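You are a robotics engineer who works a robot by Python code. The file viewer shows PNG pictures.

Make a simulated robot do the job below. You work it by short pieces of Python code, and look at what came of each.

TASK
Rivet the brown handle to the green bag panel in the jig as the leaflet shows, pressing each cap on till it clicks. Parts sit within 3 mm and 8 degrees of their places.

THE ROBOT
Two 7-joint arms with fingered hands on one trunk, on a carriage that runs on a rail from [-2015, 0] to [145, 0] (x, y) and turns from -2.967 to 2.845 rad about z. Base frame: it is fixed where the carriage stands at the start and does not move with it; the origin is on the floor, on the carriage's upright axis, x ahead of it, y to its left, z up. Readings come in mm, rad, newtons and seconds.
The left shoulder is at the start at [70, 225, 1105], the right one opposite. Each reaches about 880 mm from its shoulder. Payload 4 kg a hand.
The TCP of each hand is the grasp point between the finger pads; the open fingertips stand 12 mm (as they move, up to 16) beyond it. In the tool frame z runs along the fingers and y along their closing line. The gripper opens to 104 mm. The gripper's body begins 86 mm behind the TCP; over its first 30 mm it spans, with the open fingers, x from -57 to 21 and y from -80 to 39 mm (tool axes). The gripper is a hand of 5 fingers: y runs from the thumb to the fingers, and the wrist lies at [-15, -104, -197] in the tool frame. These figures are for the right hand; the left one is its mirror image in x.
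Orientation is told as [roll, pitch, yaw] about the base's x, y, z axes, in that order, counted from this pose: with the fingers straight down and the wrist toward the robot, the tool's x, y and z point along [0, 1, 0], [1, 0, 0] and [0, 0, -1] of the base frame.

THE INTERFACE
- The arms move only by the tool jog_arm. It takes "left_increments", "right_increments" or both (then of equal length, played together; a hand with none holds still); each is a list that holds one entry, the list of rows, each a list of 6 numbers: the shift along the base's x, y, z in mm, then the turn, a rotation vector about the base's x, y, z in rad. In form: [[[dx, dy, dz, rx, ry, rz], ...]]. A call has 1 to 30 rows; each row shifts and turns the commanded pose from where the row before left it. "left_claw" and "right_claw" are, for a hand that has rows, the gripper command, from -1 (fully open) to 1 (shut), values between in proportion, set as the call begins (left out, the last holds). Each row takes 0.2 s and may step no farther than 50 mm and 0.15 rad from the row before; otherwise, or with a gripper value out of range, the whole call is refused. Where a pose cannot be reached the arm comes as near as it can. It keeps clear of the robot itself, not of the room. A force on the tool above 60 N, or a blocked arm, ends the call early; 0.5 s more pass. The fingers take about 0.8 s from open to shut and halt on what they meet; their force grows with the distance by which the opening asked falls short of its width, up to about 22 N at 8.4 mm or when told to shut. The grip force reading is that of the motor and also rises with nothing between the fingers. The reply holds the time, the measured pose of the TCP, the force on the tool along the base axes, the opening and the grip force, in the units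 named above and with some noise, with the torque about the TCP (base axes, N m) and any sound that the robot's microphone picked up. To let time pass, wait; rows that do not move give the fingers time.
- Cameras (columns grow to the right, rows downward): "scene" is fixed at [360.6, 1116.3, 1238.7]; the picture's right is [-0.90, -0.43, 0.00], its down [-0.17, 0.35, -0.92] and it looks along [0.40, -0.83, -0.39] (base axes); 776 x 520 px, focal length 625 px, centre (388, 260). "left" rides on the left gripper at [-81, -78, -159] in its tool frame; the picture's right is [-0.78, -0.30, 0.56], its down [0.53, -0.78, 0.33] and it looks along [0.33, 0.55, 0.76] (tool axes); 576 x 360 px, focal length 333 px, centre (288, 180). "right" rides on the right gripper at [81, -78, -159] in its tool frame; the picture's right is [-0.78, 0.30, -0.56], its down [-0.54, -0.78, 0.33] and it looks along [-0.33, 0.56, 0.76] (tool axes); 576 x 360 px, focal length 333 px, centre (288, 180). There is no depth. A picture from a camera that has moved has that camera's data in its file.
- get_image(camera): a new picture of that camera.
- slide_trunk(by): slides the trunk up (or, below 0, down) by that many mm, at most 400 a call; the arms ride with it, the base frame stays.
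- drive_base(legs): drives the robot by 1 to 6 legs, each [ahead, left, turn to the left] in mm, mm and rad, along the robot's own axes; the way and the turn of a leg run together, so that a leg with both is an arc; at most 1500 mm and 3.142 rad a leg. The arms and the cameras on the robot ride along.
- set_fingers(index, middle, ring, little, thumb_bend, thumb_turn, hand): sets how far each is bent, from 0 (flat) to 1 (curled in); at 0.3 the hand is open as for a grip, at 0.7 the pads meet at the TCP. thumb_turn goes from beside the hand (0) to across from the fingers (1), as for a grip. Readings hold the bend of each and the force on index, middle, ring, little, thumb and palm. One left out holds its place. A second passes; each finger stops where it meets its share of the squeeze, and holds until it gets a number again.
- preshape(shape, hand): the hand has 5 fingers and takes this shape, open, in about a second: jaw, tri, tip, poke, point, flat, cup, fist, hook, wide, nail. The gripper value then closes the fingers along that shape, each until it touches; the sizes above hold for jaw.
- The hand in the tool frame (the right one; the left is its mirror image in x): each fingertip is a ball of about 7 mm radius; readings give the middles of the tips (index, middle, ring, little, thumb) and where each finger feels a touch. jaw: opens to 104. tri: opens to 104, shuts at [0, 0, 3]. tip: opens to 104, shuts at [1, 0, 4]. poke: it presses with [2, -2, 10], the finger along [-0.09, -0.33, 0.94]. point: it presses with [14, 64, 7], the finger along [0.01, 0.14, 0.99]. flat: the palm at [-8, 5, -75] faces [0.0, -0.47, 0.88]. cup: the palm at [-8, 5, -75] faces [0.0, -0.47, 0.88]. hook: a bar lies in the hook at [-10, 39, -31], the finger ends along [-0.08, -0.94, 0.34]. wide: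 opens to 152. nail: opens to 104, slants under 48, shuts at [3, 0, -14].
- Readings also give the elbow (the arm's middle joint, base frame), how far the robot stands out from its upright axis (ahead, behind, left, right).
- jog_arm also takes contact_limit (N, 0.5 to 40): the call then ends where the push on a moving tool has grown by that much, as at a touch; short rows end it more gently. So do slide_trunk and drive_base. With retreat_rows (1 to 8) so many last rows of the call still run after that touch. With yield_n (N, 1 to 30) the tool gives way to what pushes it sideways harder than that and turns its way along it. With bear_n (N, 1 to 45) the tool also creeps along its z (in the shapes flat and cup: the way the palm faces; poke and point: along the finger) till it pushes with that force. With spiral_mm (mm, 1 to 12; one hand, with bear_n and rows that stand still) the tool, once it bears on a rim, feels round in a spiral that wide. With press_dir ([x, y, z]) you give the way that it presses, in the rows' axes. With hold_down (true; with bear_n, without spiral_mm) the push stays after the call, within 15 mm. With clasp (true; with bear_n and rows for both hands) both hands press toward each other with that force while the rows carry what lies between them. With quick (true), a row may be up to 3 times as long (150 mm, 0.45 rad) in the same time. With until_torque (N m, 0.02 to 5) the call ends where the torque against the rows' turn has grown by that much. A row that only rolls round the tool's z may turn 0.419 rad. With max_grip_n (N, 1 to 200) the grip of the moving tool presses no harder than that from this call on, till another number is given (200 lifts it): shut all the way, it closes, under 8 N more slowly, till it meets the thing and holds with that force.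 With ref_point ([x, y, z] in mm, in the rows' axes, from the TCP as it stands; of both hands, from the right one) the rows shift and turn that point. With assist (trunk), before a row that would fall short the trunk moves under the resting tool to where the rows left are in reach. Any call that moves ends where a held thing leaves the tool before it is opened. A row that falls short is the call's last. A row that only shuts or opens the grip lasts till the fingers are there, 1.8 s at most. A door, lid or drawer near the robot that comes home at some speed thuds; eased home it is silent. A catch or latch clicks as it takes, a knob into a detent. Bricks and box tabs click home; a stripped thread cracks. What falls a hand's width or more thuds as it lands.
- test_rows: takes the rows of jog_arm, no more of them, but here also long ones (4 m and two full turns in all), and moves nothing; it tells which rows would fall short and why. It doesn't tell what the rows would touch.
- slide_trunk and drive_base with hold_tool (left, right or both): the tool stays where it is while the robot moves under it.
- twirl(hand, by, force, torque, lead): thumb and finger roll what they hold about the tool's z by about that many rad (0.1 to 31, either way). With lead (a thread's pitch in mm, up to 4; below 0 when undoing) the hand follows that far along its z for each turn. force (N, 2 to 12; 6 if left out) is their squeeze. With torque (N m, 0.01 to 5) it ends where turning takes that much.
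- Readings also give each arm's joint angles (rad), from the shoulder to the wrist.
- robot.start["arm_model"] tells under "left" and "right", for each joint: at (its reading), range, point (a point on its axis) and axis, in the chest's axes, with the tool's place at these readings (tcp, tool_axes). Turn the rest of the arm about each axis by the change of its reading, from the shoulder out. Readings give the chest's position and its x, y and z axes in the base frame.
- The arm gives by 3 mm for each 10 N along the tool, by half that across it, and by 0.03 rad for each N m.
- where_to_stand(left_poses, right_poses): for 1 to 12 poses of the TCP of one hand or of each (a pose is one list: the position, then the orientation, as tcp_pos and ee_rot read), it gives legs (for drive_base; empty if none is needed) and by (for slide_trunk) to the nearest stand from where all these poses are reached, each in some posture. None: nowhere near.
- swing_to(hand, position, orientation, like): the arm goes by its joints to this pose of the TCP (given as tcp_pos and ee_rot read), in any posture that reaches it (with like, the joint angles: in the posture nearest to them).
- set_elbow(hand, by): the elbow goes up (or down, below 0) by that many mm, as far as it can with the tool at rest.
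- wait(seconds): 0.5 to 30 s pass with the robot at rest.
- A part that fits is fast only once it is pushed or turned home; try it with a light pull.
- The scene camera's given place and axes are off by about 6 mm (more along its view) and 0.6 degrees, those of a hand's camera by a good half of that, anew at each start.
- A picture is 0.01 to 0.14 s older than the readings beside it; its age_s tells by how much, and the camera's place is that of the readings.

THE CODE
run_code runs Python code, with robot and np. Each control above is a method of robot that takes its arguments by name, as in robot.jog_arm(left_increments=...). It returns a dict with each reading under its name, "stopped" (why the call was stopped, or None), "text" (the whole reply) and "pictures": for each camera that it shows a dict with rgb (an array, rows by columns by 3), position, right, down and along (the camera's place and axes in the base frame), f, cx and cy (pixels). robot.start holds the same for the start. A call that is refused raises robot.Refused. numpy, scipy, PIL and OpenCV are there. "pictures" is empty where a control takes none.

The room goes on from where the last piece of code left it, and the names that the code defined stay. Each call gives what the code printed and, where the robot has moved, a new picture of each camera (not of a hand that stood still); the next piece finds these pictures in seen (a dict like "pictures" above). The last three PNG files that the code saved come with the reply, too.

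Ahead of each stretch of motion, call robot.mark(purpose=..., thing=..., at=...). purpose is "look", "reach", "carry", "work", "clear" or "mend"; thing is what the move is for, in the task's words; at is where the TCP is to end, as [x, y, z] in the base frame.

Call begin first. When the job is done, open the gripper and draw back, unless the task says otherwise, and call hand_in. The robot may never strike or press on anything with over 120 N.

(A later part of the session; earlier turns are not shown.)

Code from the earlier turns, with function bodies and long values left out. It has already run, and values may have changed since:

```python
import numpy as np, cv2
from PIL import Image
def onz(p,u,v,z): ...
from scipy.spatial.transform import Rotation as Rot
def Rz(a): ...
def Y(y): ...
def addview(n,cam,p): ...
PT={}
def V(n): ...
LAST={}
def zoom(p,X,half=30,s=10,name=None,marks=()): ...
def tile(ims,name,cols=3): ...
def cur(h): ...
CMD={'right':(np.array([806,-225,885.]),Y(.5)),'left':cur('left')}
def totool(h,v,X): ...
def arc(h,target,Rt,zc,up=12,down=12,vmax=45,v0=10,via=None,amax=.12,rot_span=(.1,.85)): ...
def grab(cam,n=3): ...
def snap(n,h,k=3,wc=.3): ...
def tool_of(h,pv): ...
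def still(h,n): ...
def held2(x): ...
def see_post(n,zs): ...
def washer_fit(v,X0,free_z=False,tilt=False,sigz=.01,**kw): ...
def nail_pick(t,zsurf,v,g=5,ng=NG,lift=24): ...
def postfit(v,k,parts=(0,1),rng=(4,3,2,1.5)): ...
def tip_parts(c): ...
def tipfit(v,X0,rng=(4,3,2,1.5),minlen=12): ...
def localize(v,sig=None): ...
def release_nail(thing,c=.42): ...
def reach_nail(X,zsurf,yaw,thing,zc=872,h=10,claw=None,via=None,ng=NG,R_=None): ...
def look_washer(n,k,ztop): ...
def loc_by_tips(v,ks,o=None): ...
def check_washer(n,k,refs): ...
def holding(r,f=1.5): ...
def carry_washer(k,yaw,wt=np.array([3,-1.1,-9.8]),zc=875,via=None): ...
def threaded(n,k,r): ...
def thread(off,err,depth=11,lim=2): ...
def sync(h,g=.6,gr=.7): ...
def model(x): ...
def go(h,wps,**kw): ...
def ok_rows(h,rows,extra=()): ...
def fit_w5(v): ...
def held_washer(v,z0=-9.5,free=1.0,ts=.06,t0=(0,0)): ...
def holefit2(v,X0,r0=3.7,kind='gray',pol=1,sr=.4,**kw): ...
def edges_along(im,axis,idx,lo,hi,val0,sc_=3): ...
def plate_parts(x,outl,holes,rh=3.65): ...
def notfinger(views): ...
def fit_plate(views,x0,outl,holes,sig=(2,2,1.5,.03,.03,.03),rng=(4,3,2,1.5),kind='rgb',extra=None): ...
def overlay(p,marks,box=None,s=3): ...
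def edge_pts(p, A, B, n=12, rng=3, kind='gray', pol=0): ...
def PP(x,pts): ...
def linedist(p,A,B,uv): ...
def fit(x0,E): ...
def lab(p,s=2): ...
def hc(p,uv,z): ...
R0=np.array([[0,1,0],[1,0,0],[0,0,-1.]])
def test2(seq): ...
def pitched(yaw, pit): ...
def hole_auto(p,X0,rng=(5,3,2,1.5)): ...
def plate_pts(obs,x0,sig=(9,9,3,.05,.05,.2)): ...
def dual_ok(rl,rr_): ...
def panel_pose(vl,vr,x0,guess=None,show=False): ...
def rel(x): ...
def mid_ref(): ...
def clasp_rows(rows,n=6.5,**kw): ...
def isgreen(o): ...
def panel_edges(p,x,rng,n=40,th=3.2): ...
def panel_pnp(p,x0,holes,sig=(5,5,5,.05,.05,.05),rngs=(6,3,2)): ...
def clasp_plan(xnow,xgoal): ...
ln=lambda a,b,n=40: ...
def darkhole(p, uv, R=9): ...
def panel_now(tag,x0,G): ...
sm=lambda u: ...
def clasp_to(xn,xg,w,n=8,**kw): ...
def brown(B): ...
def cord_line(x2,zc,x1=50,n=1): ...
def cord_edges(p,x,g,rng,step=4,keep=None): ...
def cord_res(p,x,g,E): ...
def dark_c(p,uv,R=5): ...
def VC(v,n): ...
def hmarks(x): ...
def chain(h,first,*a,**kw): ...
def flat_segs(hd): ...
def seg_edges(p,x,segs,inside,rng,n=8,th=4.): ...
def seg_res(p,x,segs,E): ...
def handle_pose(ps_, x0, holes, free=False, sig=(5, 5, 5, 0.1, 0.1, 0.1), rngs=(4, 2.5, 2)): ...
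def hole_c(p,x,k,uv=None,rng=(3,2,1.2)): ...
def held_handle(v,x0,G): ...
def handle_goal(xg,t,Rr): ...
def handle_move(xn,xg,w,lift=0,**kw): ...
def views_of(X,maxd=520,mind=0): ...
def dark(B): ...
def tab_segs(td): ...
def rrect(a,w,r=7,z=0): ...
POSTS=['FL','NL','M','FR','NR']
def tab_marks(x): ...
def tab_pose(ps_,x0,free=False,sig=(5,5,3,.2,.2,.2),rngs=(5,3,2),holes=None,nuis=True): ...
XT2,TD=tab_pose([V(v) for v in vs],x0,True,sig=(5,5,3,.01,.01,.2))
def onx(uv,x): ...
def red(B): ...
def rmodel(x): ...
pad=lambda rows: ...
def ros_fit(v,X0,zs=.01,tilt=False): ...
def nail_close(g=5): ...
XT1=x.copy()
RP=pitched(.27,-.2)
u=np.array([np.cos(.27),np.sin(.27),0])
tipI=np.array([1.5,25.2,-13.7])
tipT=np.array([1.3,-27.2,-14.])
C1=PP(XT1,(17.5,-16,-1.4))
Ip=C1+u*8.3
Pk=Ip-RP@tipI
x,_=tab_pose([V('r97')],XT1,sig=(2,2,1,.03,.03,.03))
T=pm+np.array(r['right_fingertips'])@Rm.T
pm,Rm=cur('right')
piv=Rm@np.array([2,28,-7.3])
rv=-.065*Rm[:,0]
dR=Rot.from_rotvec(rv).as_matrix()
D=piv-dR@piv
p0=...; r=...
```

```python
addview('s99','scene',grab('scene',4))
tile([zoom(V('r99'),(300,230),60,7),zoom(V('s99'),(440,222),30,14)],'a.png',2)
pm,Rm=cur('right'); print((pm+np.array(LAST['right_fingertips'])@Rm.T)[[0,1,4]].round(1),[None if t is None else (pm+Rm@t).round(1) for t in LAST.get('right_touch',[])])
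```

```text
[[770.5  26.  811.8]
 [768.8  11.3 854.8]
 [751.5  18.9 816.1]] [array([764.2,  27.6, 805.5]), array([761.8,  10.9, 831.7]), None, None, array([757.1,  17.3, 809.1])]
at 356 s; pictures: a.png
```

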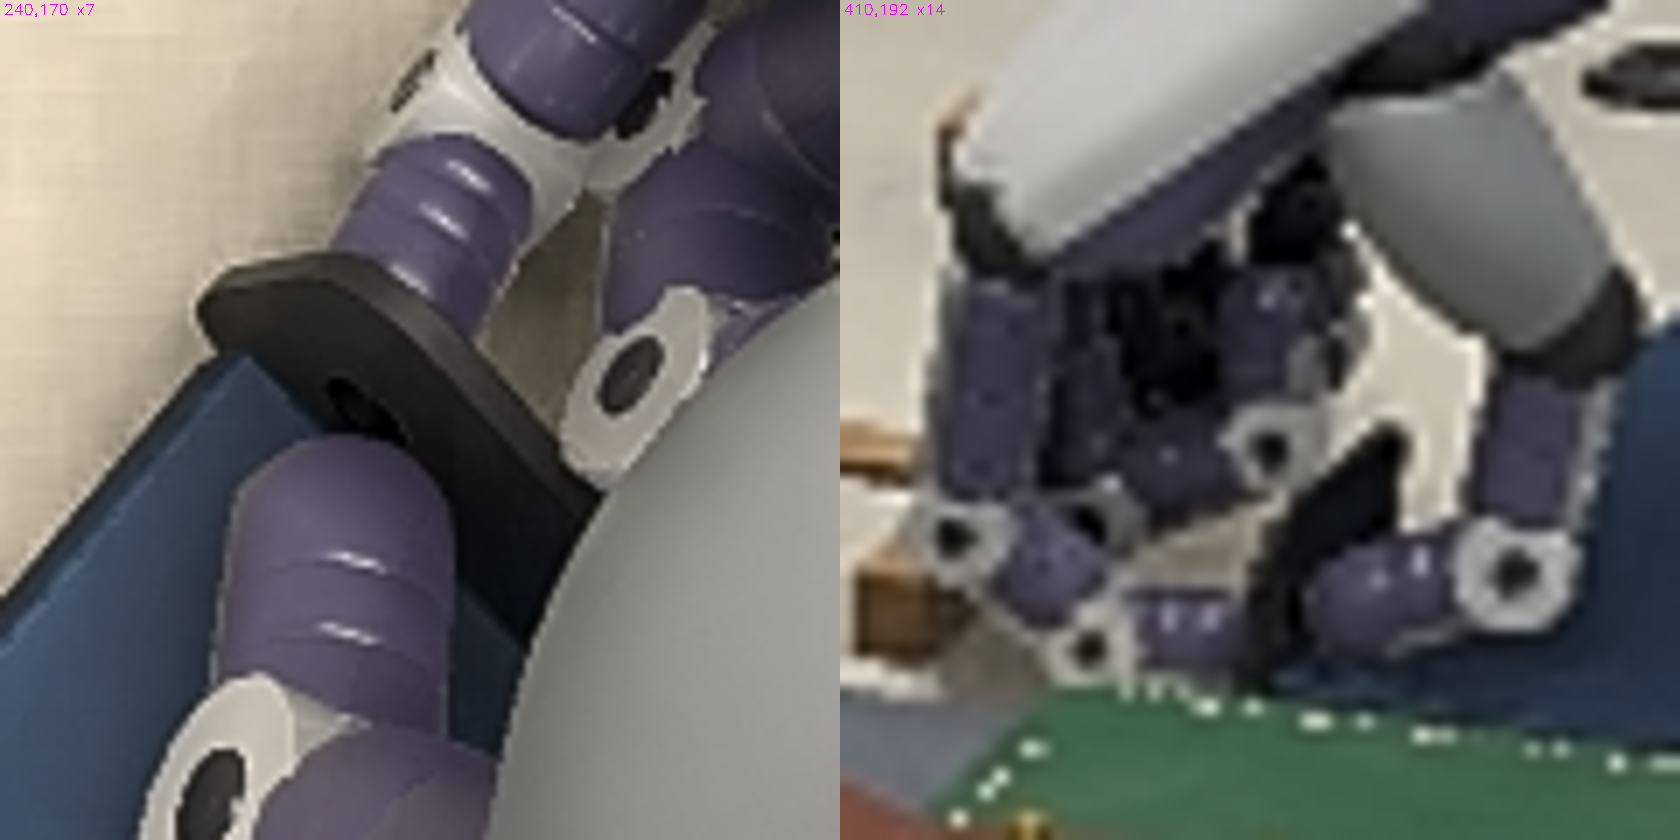

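```python
robot.mark(purpose='mend',thing='black tab',at=[728,-5,810])
p0=CMD['right'][0]
r=go('right',[(p0+[0,0,4],None,2),(p0+[0,0,20],None,5)],claw=1,max_grip_n=5); print(r['right_fingertips'][::4])
snap('r100','right'); addview('s100','scene',grab('scene',3))
tile([zoom(V('r100'),(300,230),60,7),zoom(V('s100'),(440,215),30,14)],'a.png',2)
```

```text
t 357.7 right pos [761.9, 17.8, 817.3] rot [0.002, 0.136, 0.274] F [0.4, -0.5, 0.2] T [-0.03, 0.0, 0.01] w 0.0 ff [2.1, 0.1, 0.0, 0.0, 1.9, 0.0]
   > right_touch: [[1.4, -1.2, -12.3], -, -, -, [1.0, -3.9, -11.7]]
   > right joints allow a turn about the tool's z of: [2.443, -3.491]
   meas-cmd [ 0.1 -1.  -0.6] [0. 0. 0.]
[[4.4, 4.6, -14.3], [3.1, -10.0, -16.1]]
at 358 s; pictures: scene, right, a.png
```

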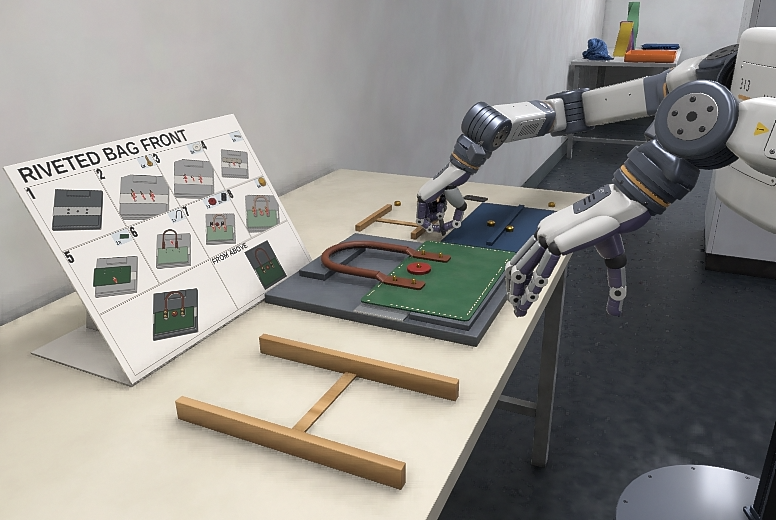

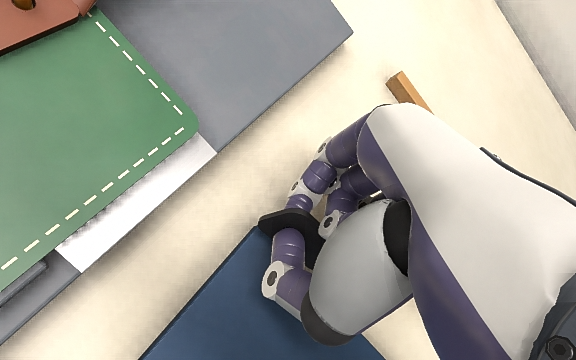

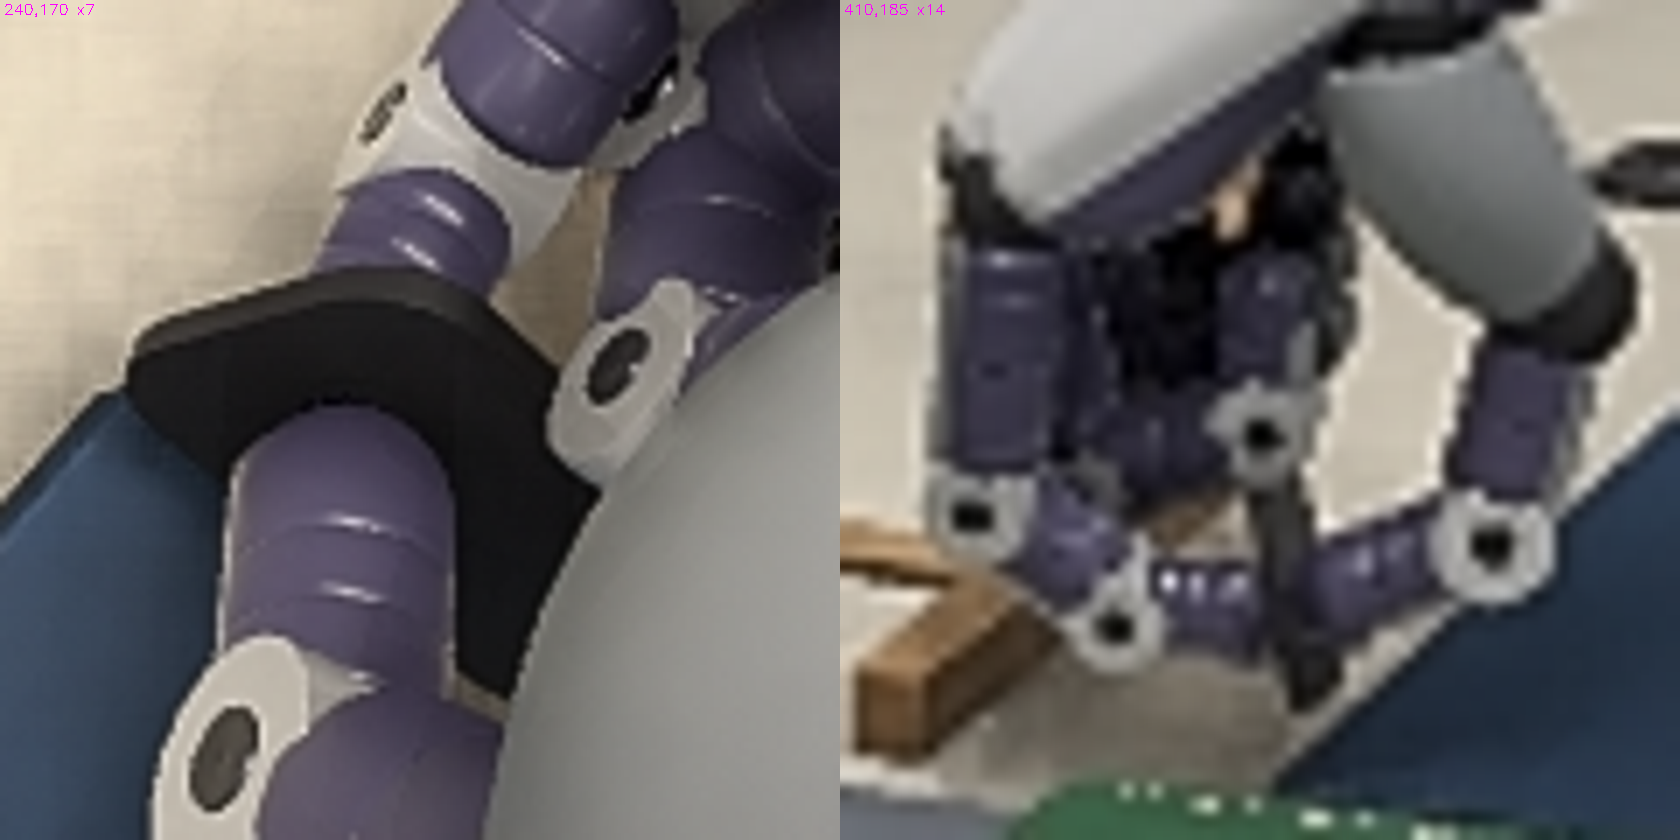

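```python
p0=CMD['right'][0]; print(onz(V('s100'),443.2,235.7,812).round(1))
r=go('right',[(p0+[-3,0,9],None,9),((725,-4,p0[2]+11),None,16),((716,-9,p0[2]+9),None,9)],quiet=True)
p0=CMD['right'][0]
r=go('right',[(p0+[0,0,-20],None,2.5)],contact_limit=.8); print(r['right_fingertips'][::4])
snap('r101','right'); addview('s101','scene',grab('scene',3))
tile([zoom(V('r101'),(300,230),60,7),zoom(V('s101'),CMD['right'][0]+[0,0,15],30,14)],'a.png',2)
```

```text
[760.9  10.5 812. ]
STOPPED: stopped in row 6 (right hand): the force on the tool changed by as much as was asked; the commanded pose now lies on the row's line, as far along as the tool got
t 361.4 right pos [715.5, -9.1, 815.2] rot [0.001, 0.137, 0.274] F [-0.1, 0.2, 0.0] T [-0.01, 0.0, -0.03] w 0.0 ff [3.2, 0.7, 0.0, 0.1, 2.8, 0.0]
   > right_touch: [[1.1, 0.1, -11.6], [-7.9, 6.4, -27.7], -, -, [0.1, -3.1, -10.1]]
   > right joints allow a turn about the tool's z of: [2.269, -3.84]
   > stopped in row 6 (right hand): the force on the tool changed by as much as was asked; the commanded pose now lies on the row's line, as far along as the tool got
   meas-cmd [-0.5 -0.1  8.3] [-0.001  0.001  0.   ]
[[4.0, 4.7, -13.5], [2.8, -8.4, -15.3]]
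at 361 s; pictures: scene, right, a.png
```

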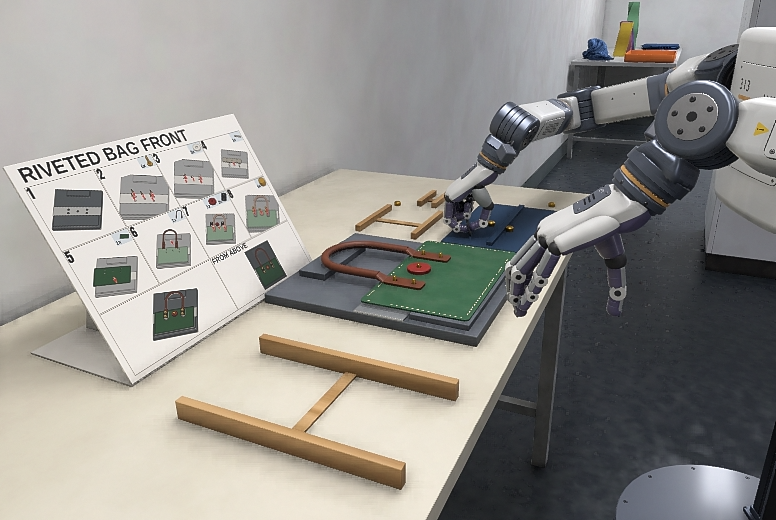

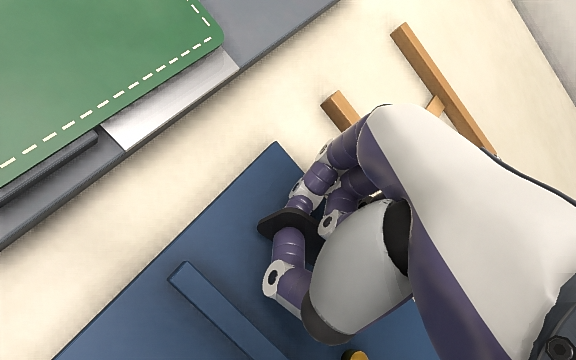

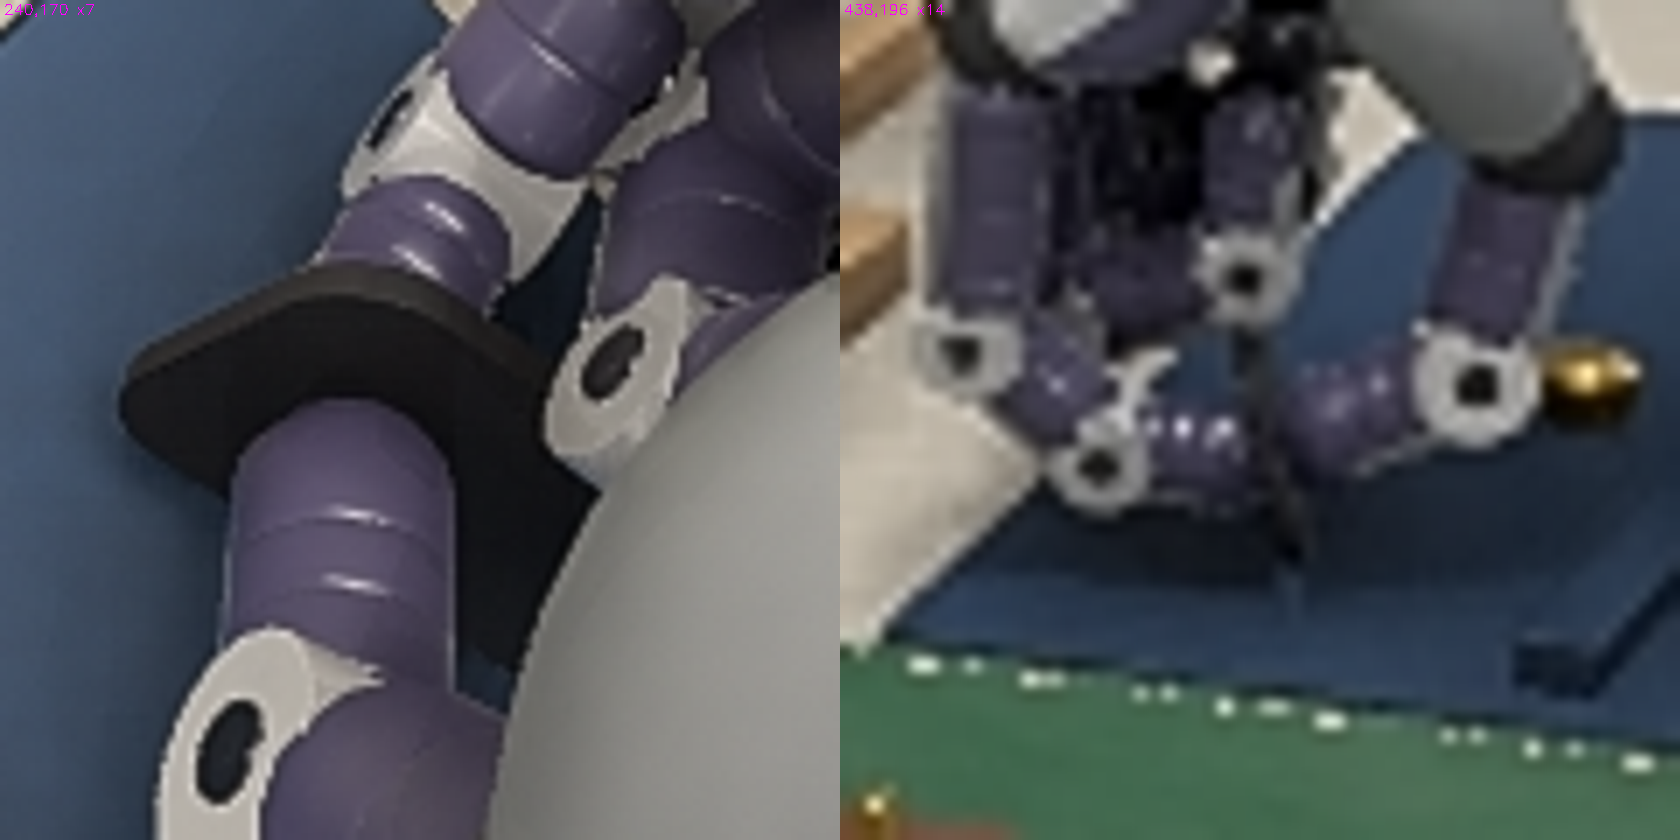

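```python
p0=CMD['right'][0]; RP=Y(.274)
r=go('right',[(p0+u*3+[0,0,1.5],None,5),(p0+u*14+[0,0,2],pitched(.274,-.02),4)],claw=.14,max_grip_n=200,pad=1)
snap('r102','right'); addview('s102','scene',grab('scene',3))
tile([zoom(V('r102'),(290,230),70,6),zoom(V('s102'),CMD['right'][0]+[0,0,15],30,14)],'a.png',2)
```

```text
t 362.9 right pos [729.1, -6.0, 817.0] rot [0.002, 0.023, 0.272] F [-0.2, 0.4, 0.0] T [-0.02, 0.01, -0.03] w 43.9 ff [0.0, 0.0, 0.1, 0.0, 0.0, 0.0]
   > right joints allow a turn about the tool's z of: [1.92, -3.84]
   meas-cmd [ 0.1 -0.6 -0.2] [ 0.001  0.003 -0.002]
at 363 s; pictures: scene, right, a.png
```

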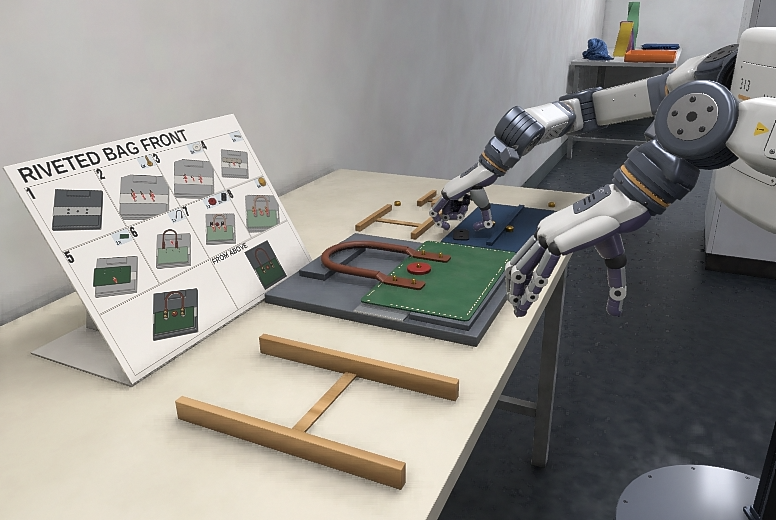

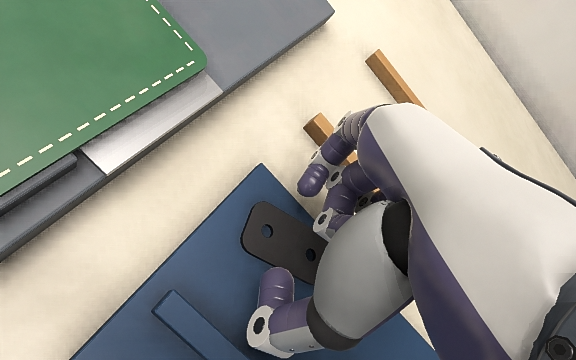

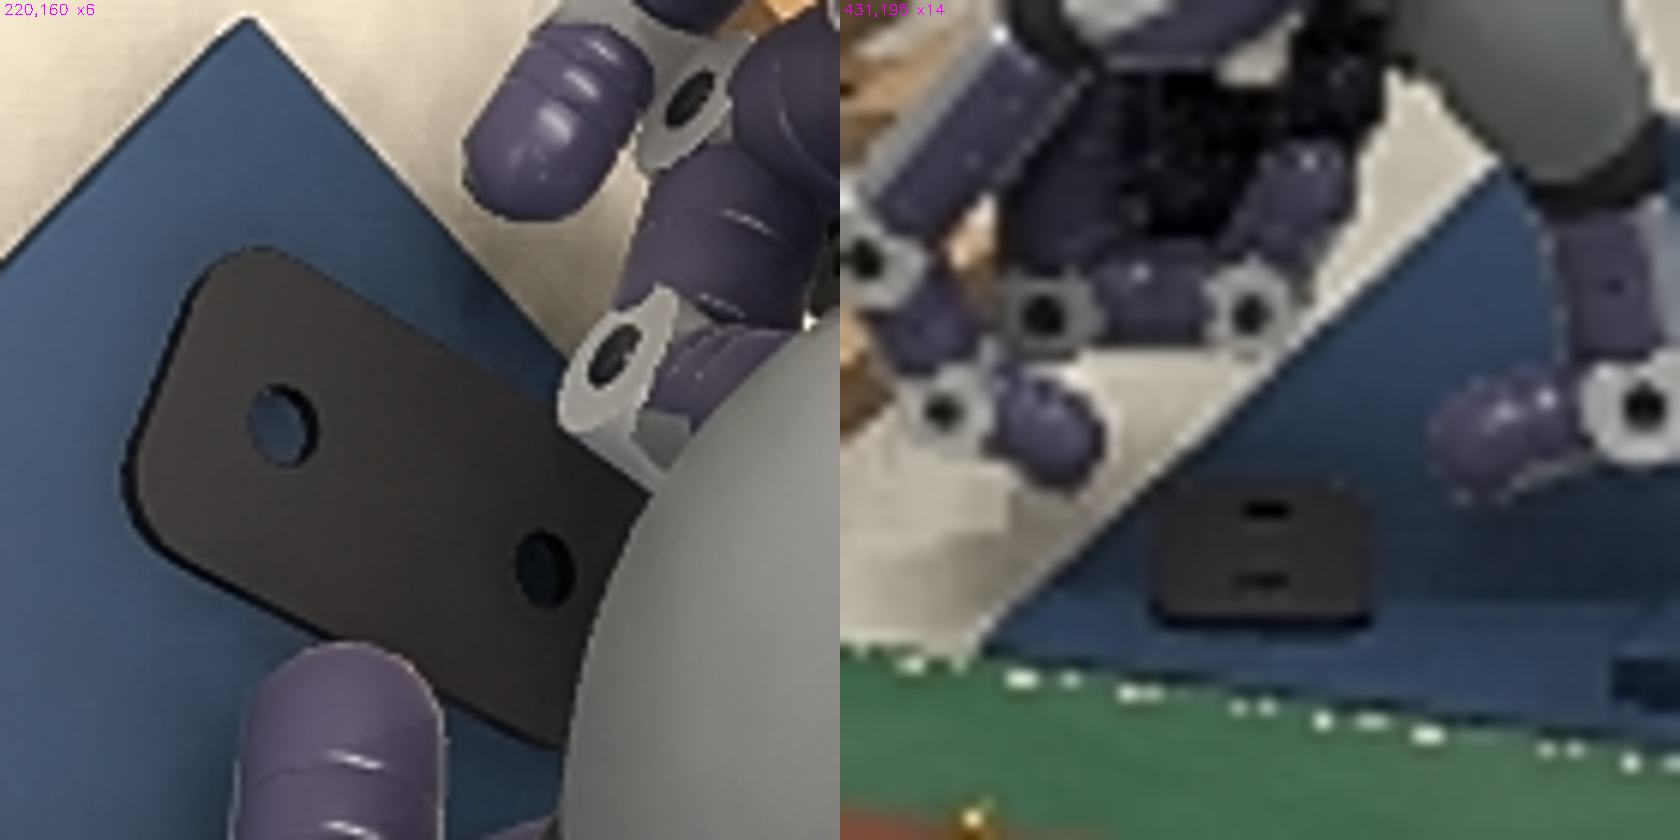

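```python
def tab_init(v,uvA,uvB,z):
    p=V(v); a,b=onz(p,*uvA,z),onz(p,*uvB,z); return np.r_[(a+b)/2,0,0,np.arctan2(*(a-b)[1::-1])]
x,_=tab_pose([V('r102')],tab_init('r102',(220+282/6,160+425/6),(220+545/6,160+570/6),812.3),sig=(3,3,1.5,.01,.01,.1)); XT1=x.copy()
TGp=np.array([1.8,-.7,0])
def tab_align(v,x,h):
    # move so that the tab's middle is at the pinch and the nails stand h above the surface
    pm,Rm=tool_of('right',V(v)); Rt=Y(x[5]-np.pi/2); goal=np.r_[x[:2],x[2]-TD[2]-7.2+h]-Rt@TGp
    return CMD['right'][0]+goal-pm,Rt@Rm.T@CMD['right'][1]
a,Rt=tab_align('r102',x,3); print((a-CMD['right'][0]).round(1))
robot.mark(purpose='reach',thing='black tab',at=[float(k) for k in (a-[0,0,3]).round()])
p0=CMD['right'][0]
r=go('right',[(np.r_[a[:2],p0[2]-4],Rt,6),(a,Rt,4)]); print(r['right_fingertips'][::4])
snap('r103','right'); x,_=tab_pose([V('r103')],x,sig=(3,3,1.5,.01,.01,.1),holes=['A']); t=totool('right','r103',x[:3]); print(t.round(1),round(x[5]-np.pi/2-r['right_ee_rot'][2],3))
Image.fromarray(zoom(V('r103'),(290,230),70,6,marks=tab_marks(x))).save('a.png')
```

```text
[731.8 -14.1 812.5] [0.    0.001 1.88 ] [29.  16.   2.8] sd [0.426 0.244 0.787 0.01  0.009 0.008] [18] 0.15
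[  4.1  -9.2 -11. ]
t 364.0 right pos [734.0, -15.0, 806.6] rot [-0.001, -0.001, 0.314] F [0.2, -0.3, -0.4] T [-0.01, -0.01, 0.01] w 44.0 ff [0.0, 0.1, 0.1, 0.0, 0.0, 0.0]
   > right joints allow a turn about the tool's z of: [1.92, -3.84]
   meas-cmd [ 0.9 -0.4  0.4] [0.001 0.001 0.003]
[[0.6, 29.2, -13.9], [0.6, -30.2, -15.3]]
   [732.3 -14.4 812.3] [0.    0.001 1.882] [29.  16.   2.8] sd [0.508 0.19  0.902 0.01  0.01  0.009] [18] 0.05
[ 1.4 -0.8 -5.9] -0.002
at 364 s; pictures: scene, right, a.png
```

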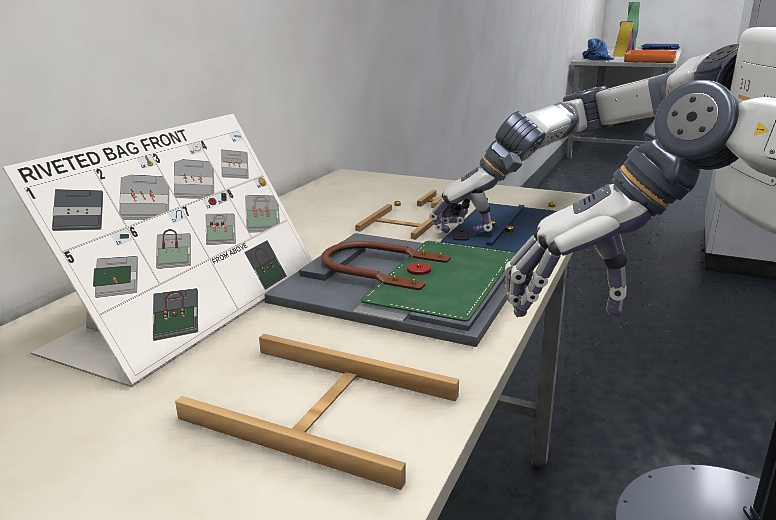

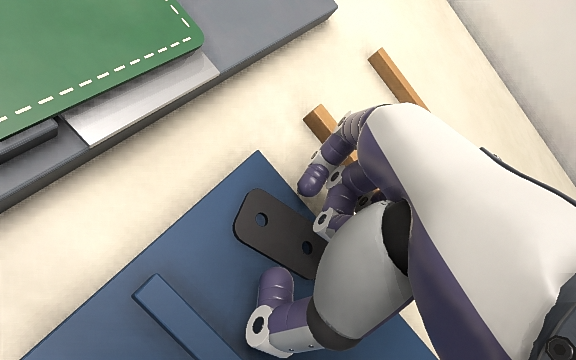

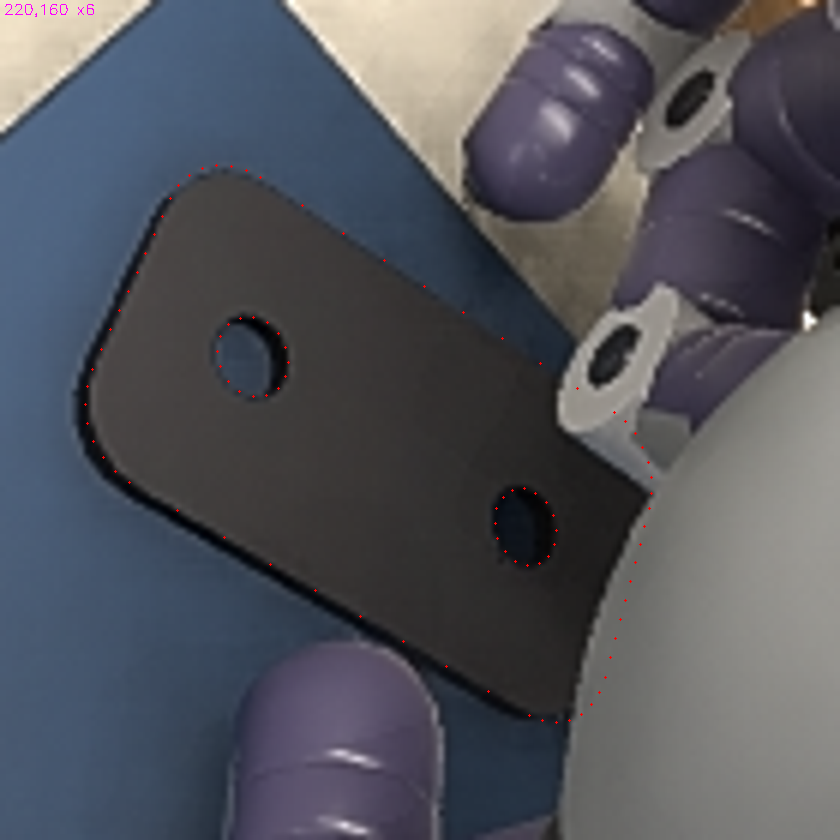

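```python
r=go('right',[(CMD['right'][0]+[-.4,0,-2],None,2)],quiet=True)
r=nail_close(5)
if holding(r) and r['right_width']>20:
    robot.mark(purpose='carry',thing='black tab',at=[724,290,829])
    p0=CMD['right'][0]; r=go('right',[(p0+[0,0,24],None,8)]); print(r['right_fingertips'][::4])
    snap('r104','right'); x0=x.copy(); x0[2]+=23.5
    x,_=tab_pose([V('r104')],x0,sig=(3,3,2,.1,.1,.1),holes=['AB']); t=totool('right','r104',x[:3]); print(t.round(1))
    Image.fromarray(zoom(V('r104'),(290,230),70,6,marks=tab_marks(x))).save('a.png')
```

```text
down [734.0, -14.1, 802.4] [0.8, 0.7, 4.2] [1.5, 0.1, 0.0, 0.1, 2.2, 0.0] [[5.6, 26.6, -6.1], None, None, None, [-2.1, -25.2, -6.9]]
shut [733.6, -14.0, 802.2] [-0.5, 0.1, 2.9] 26.6 [6.9, 0.0, 0.1, 0.0, 6.0, 0.1] [[1.2, 10.6, -8.4], None, None, None, [0.0, -20.4, -7.7]] [[3.3, 16.1, -13.5], [2.1, -27.7, -15.0]]
t 368.6 right pos [732.4, -15.8, 823.9] rot [-0.001, -0.001, 0.314] F [0.0, -0.7, 0.6] T [-0.01, 0.02, -0.04] w 26.5 ff [4.6, 0.0, 0.0, 0.0, 4.7, 0.1]
   > right_touch: [[-0.9, 11.4, -7.8], -, -, -, [-1.7, -20.3, -6.4]]
   > right joints allow a turn about the tool's z of: [1.92, -3.84]
   meas-cmd [-1.2 -1.8 -2.3] [0. 0. 0.]
[[2.9, 16.9, -13.0], [2.7, -25.9, -14.4]]
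   [733.  -13.5 835. ] [ 0.025 -0.012  1.871] [29.  16.   2.8] sd [1.112 0.484 1.671 0.052 0.076 0.018] [7] 0.3
[  1.7   0.7 -10.6]
at 369 s; pictures: scene, right, a.png
```

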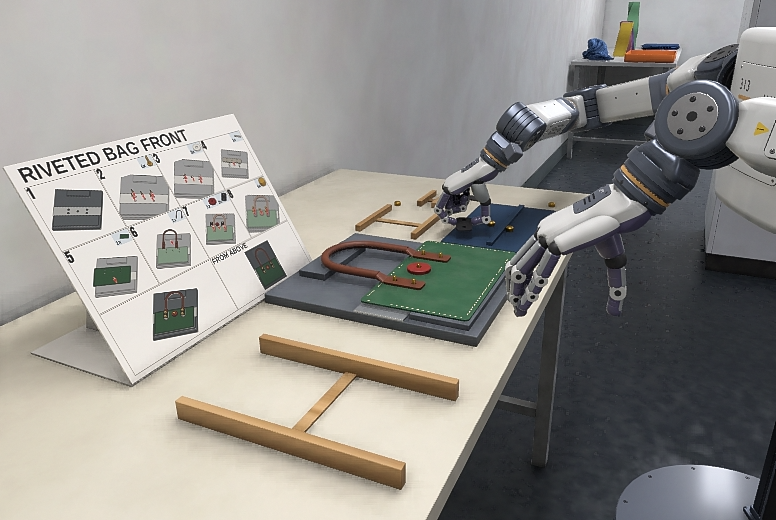

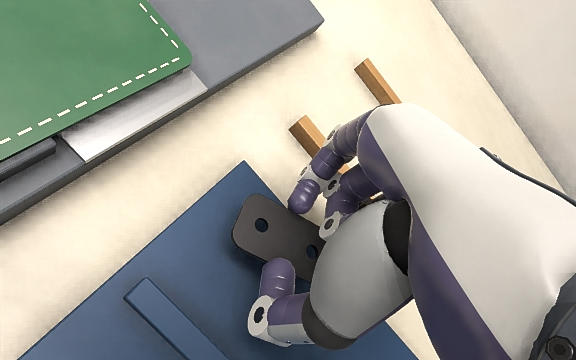

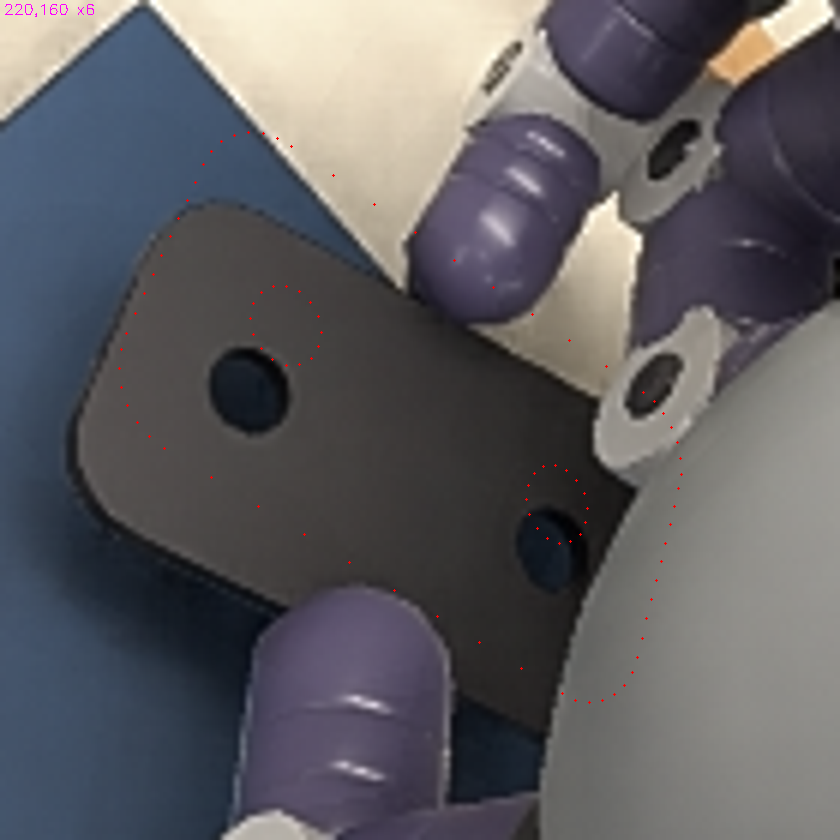

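```python
def held_tab(v,GT,z,show=True):
    p=V(v); x0=tab_init(v,GT['A'],GT['B'],z); x0[2]=z
    for k in 'AB': GT[k],_=hole_c(p,x0,k,GT[k],rng=(3,2,1.2))
    x0,_=plate_pts([(p,k,GT[k],.3) for k in'AB'],x0,(5,5,1,.1,.1,.2))
    x,_=tab_pose([p],x0,sig=(3,3,1.0,.15,.15,.1),rngs=(4,3,2,2))
    pm,Rm=tool_of('right',p); t=Rm.T@(x[:3]-pm); Rr=Rm.T@Rot.from_rotvec(x[3:]).as_matrix()
    print('   in tool',t.round(1),Rot.from_matrix(Rr@Rz(np.pi).T@Y(np.pi/2)).as_rotvec().round(3))
    if show: Image.fromarray(zoom(p,(290,220),80,6,marks=tab_marks(x)+[PT['u'+k] for k in POSTS])).save('a.png')
    return x,t,Rr
GT=dict(A=(261.7,225.3),B=(312,251.5))
xt,tt,Rr=held_tab('r104',GT,tool_of('right',V('r104'))[0][2]+9.6)
```

```text
[728.5 -15.5 833.7] [-0.006  0.064  1.92 ] [29.  16.   2.8] sd [0.588 0.279 0.955 0.047 0.032 0.017] [9] 0.08
   in tool [ 1.1 -4.2 -9.4] [-0.006 -0.062 -0.036]
at 369 s; pictures: a.png
```

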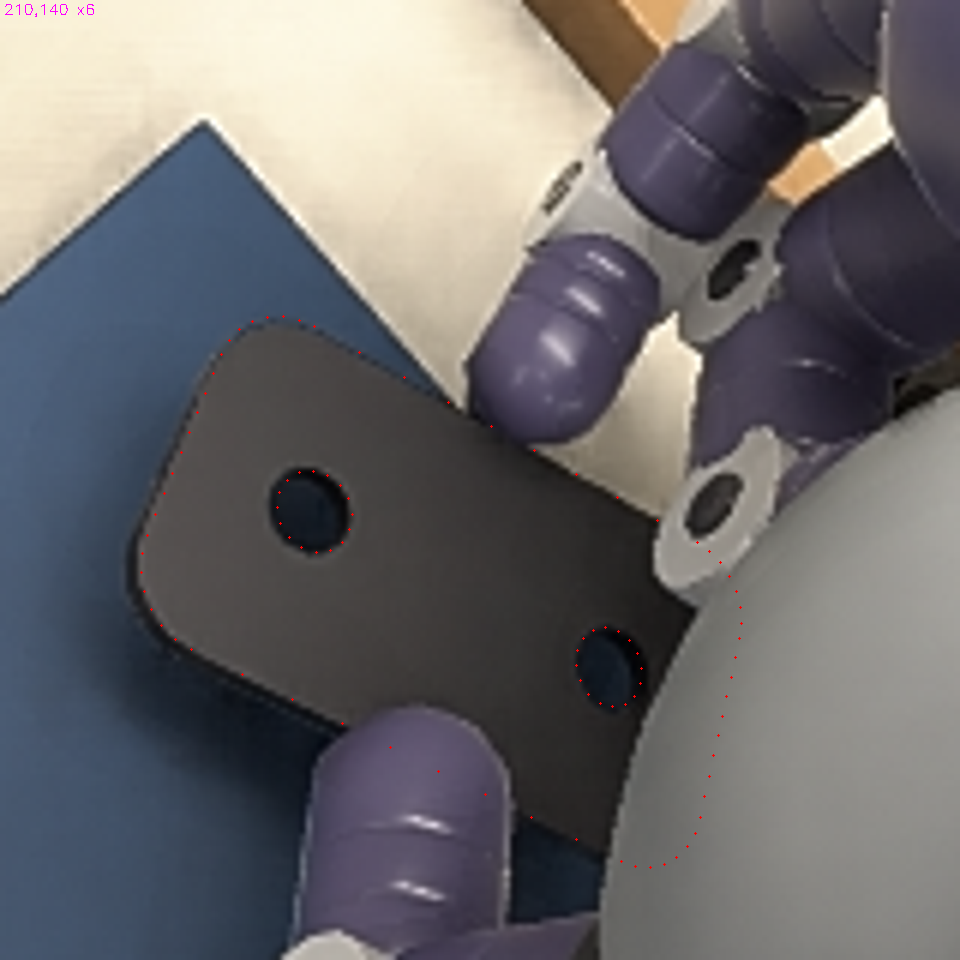

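```python
def tab_goal(c,z,t,Rr,g=.5):
    e=Rot.from_matrix(Rr@Rz(np.pi).T@Y(np.pi/2)).as_rotvec(); Rr2=Rot.from_rotvec(e*[g,g,1]).as_matrix()@Y(np.pi/2).T@Rz(np.pi)
    Rt=Rz(np.pi)@Rr2.T; return np.r_[c[:2],z]-Rt@t,Rt
CL=(PT['uFL']+PT['uNL'])/2; CR=(PT['uFR']+PT['uNR'])/2
p1,Rt=tab_goal(CL,851.5,tt,Rr); print(p1.round(1),Rot.from_matrix(Rt@R0.T).as_euler('xyz').round(3))
sync('right'); rr_=arc('right',p1,Rt,862,up=12,down=8,vmax=28,v0=7)
if ok_rows('right',rr_[0],[[0,0,-18,0,0,0]]):
    r=go('right',rr_,pad=1); print(r['right_fingertips'][::4])
    snap('r105','right'); addview('s105','scene',grab('scene',3))
    xt,tt,Rr=held_tab('r105',GT,tool_of('right',V('r105'))[0][2]+9.6)
    Image.fromarray(zoom(V('s105'),CL,32,14,marks=tab_marks(xt))).save('b.png')
```

```text
[725.1 293.9 842.1] [0.031 0.003 1.535]
t 372.2 right pos [725.6, 293.1, 842.2] rot [0.029, 0.0, 1.532] F [0.4, 0.3, -0.1] T [0.0, -0.02, 0.03] w 25.6 ff [4.8, 0.0, 0.0, 0.1, 4.9, 0.0]
   > right_touch: [[-1.1, 12.6, -8.1], -, -, -, [-2.5, -20.2, -7.2]]
   > right joints allow a turn about the tool's z of: [2.269, -0.698]
   meas-cmd [ 0.5 -0.8  0.1] [ 0.003 -0.002 -0.003]
[[3.5, 15.7, -12.7], [0.8, -25.9, -13.6]]
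   [724.9 289.5 850.8] [-0.014  0.066 -3.134] [29.  16.   2.8] sd [0.412 0.471 0.958 0.048 0.069 0.014] [6] 0.09
   in tool [ 0.9 -4.6 -9.4] [-0.015 -0.096 -0.047]
at 372 s; pictures: scene, right, a.png, b.png
```

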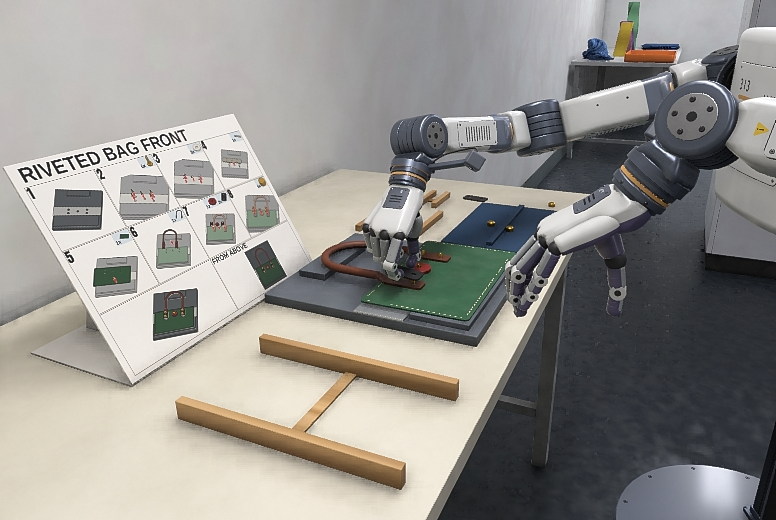

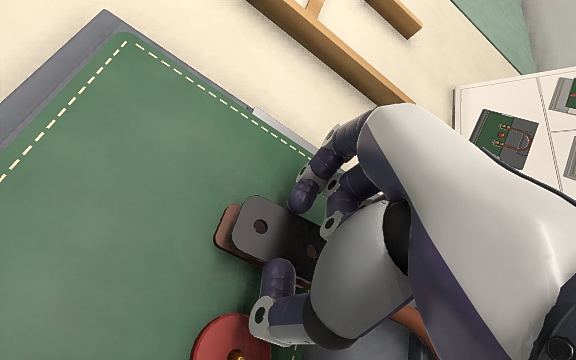

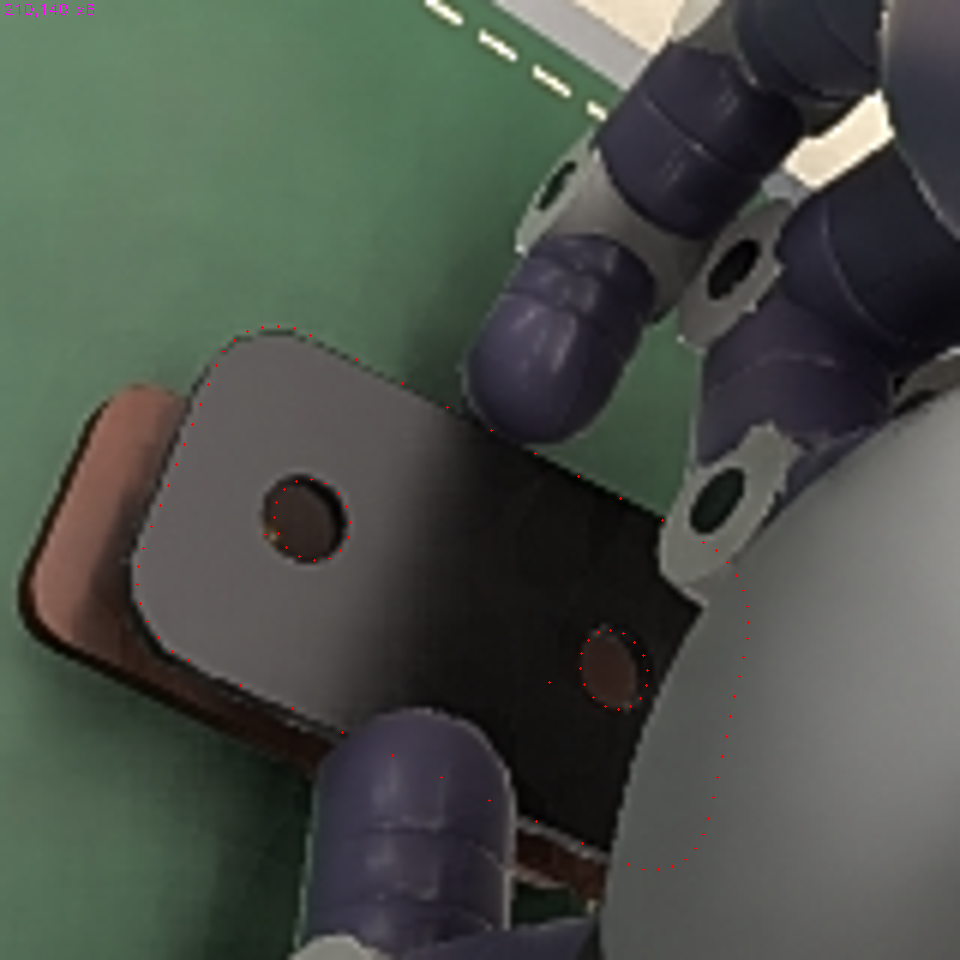

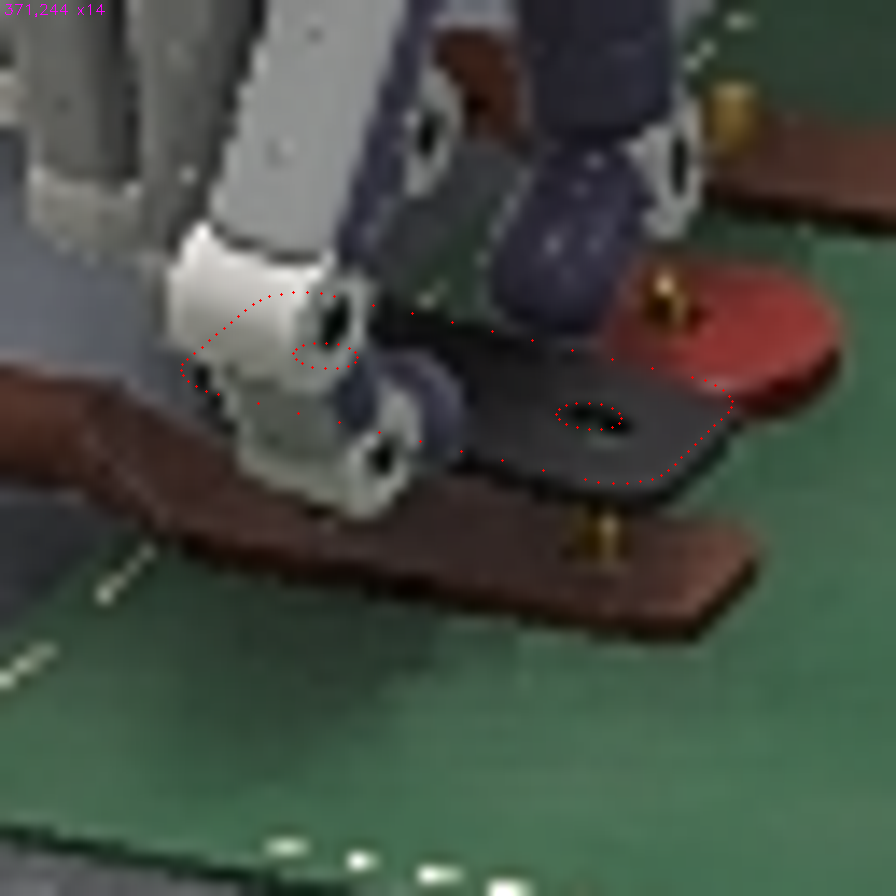

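```python
p0,Rc=CMD['right']; o=np.array([-.8,.3,0]); R1=Rot.from_rotvec([0,.03,-.005]).as_matrix()@Rc
r=go('right',[(p0+o+[0,0,-2],R1,2.5),(p0+o+[0,0,-12.3],R1,2.2)],contact_limit=1.5)
snap('r106','right'); Image.fromarray(zoom(V('r106'),(290,230),70,6,marks=[PT['u'+k] for k in POSTS])).save('a.png')
```

```text
t 373.7 right pos [724.3, 293.9, 828.8] rot [0.064, 0.007, 1.523] F [-0.1, -0.3, 0.3] T [-0.02, 0.03, 0.01] w 25.6 ff [5.2, 0.0, 0.0, 0.1, 5.5, 0.1]
   > right_touch: [[-0.7, 11.9, -8.4], -, -, -, [-1.9, -20.1, -6.8]]
   > right joints allow a turn about the tool's z of: [2.269, -0.698]
   meas-cmd [-0.  -0.3 -1. ] [-0.002  0.003 -0.007]
at 374 s; pictures: scene, right, a.png
```

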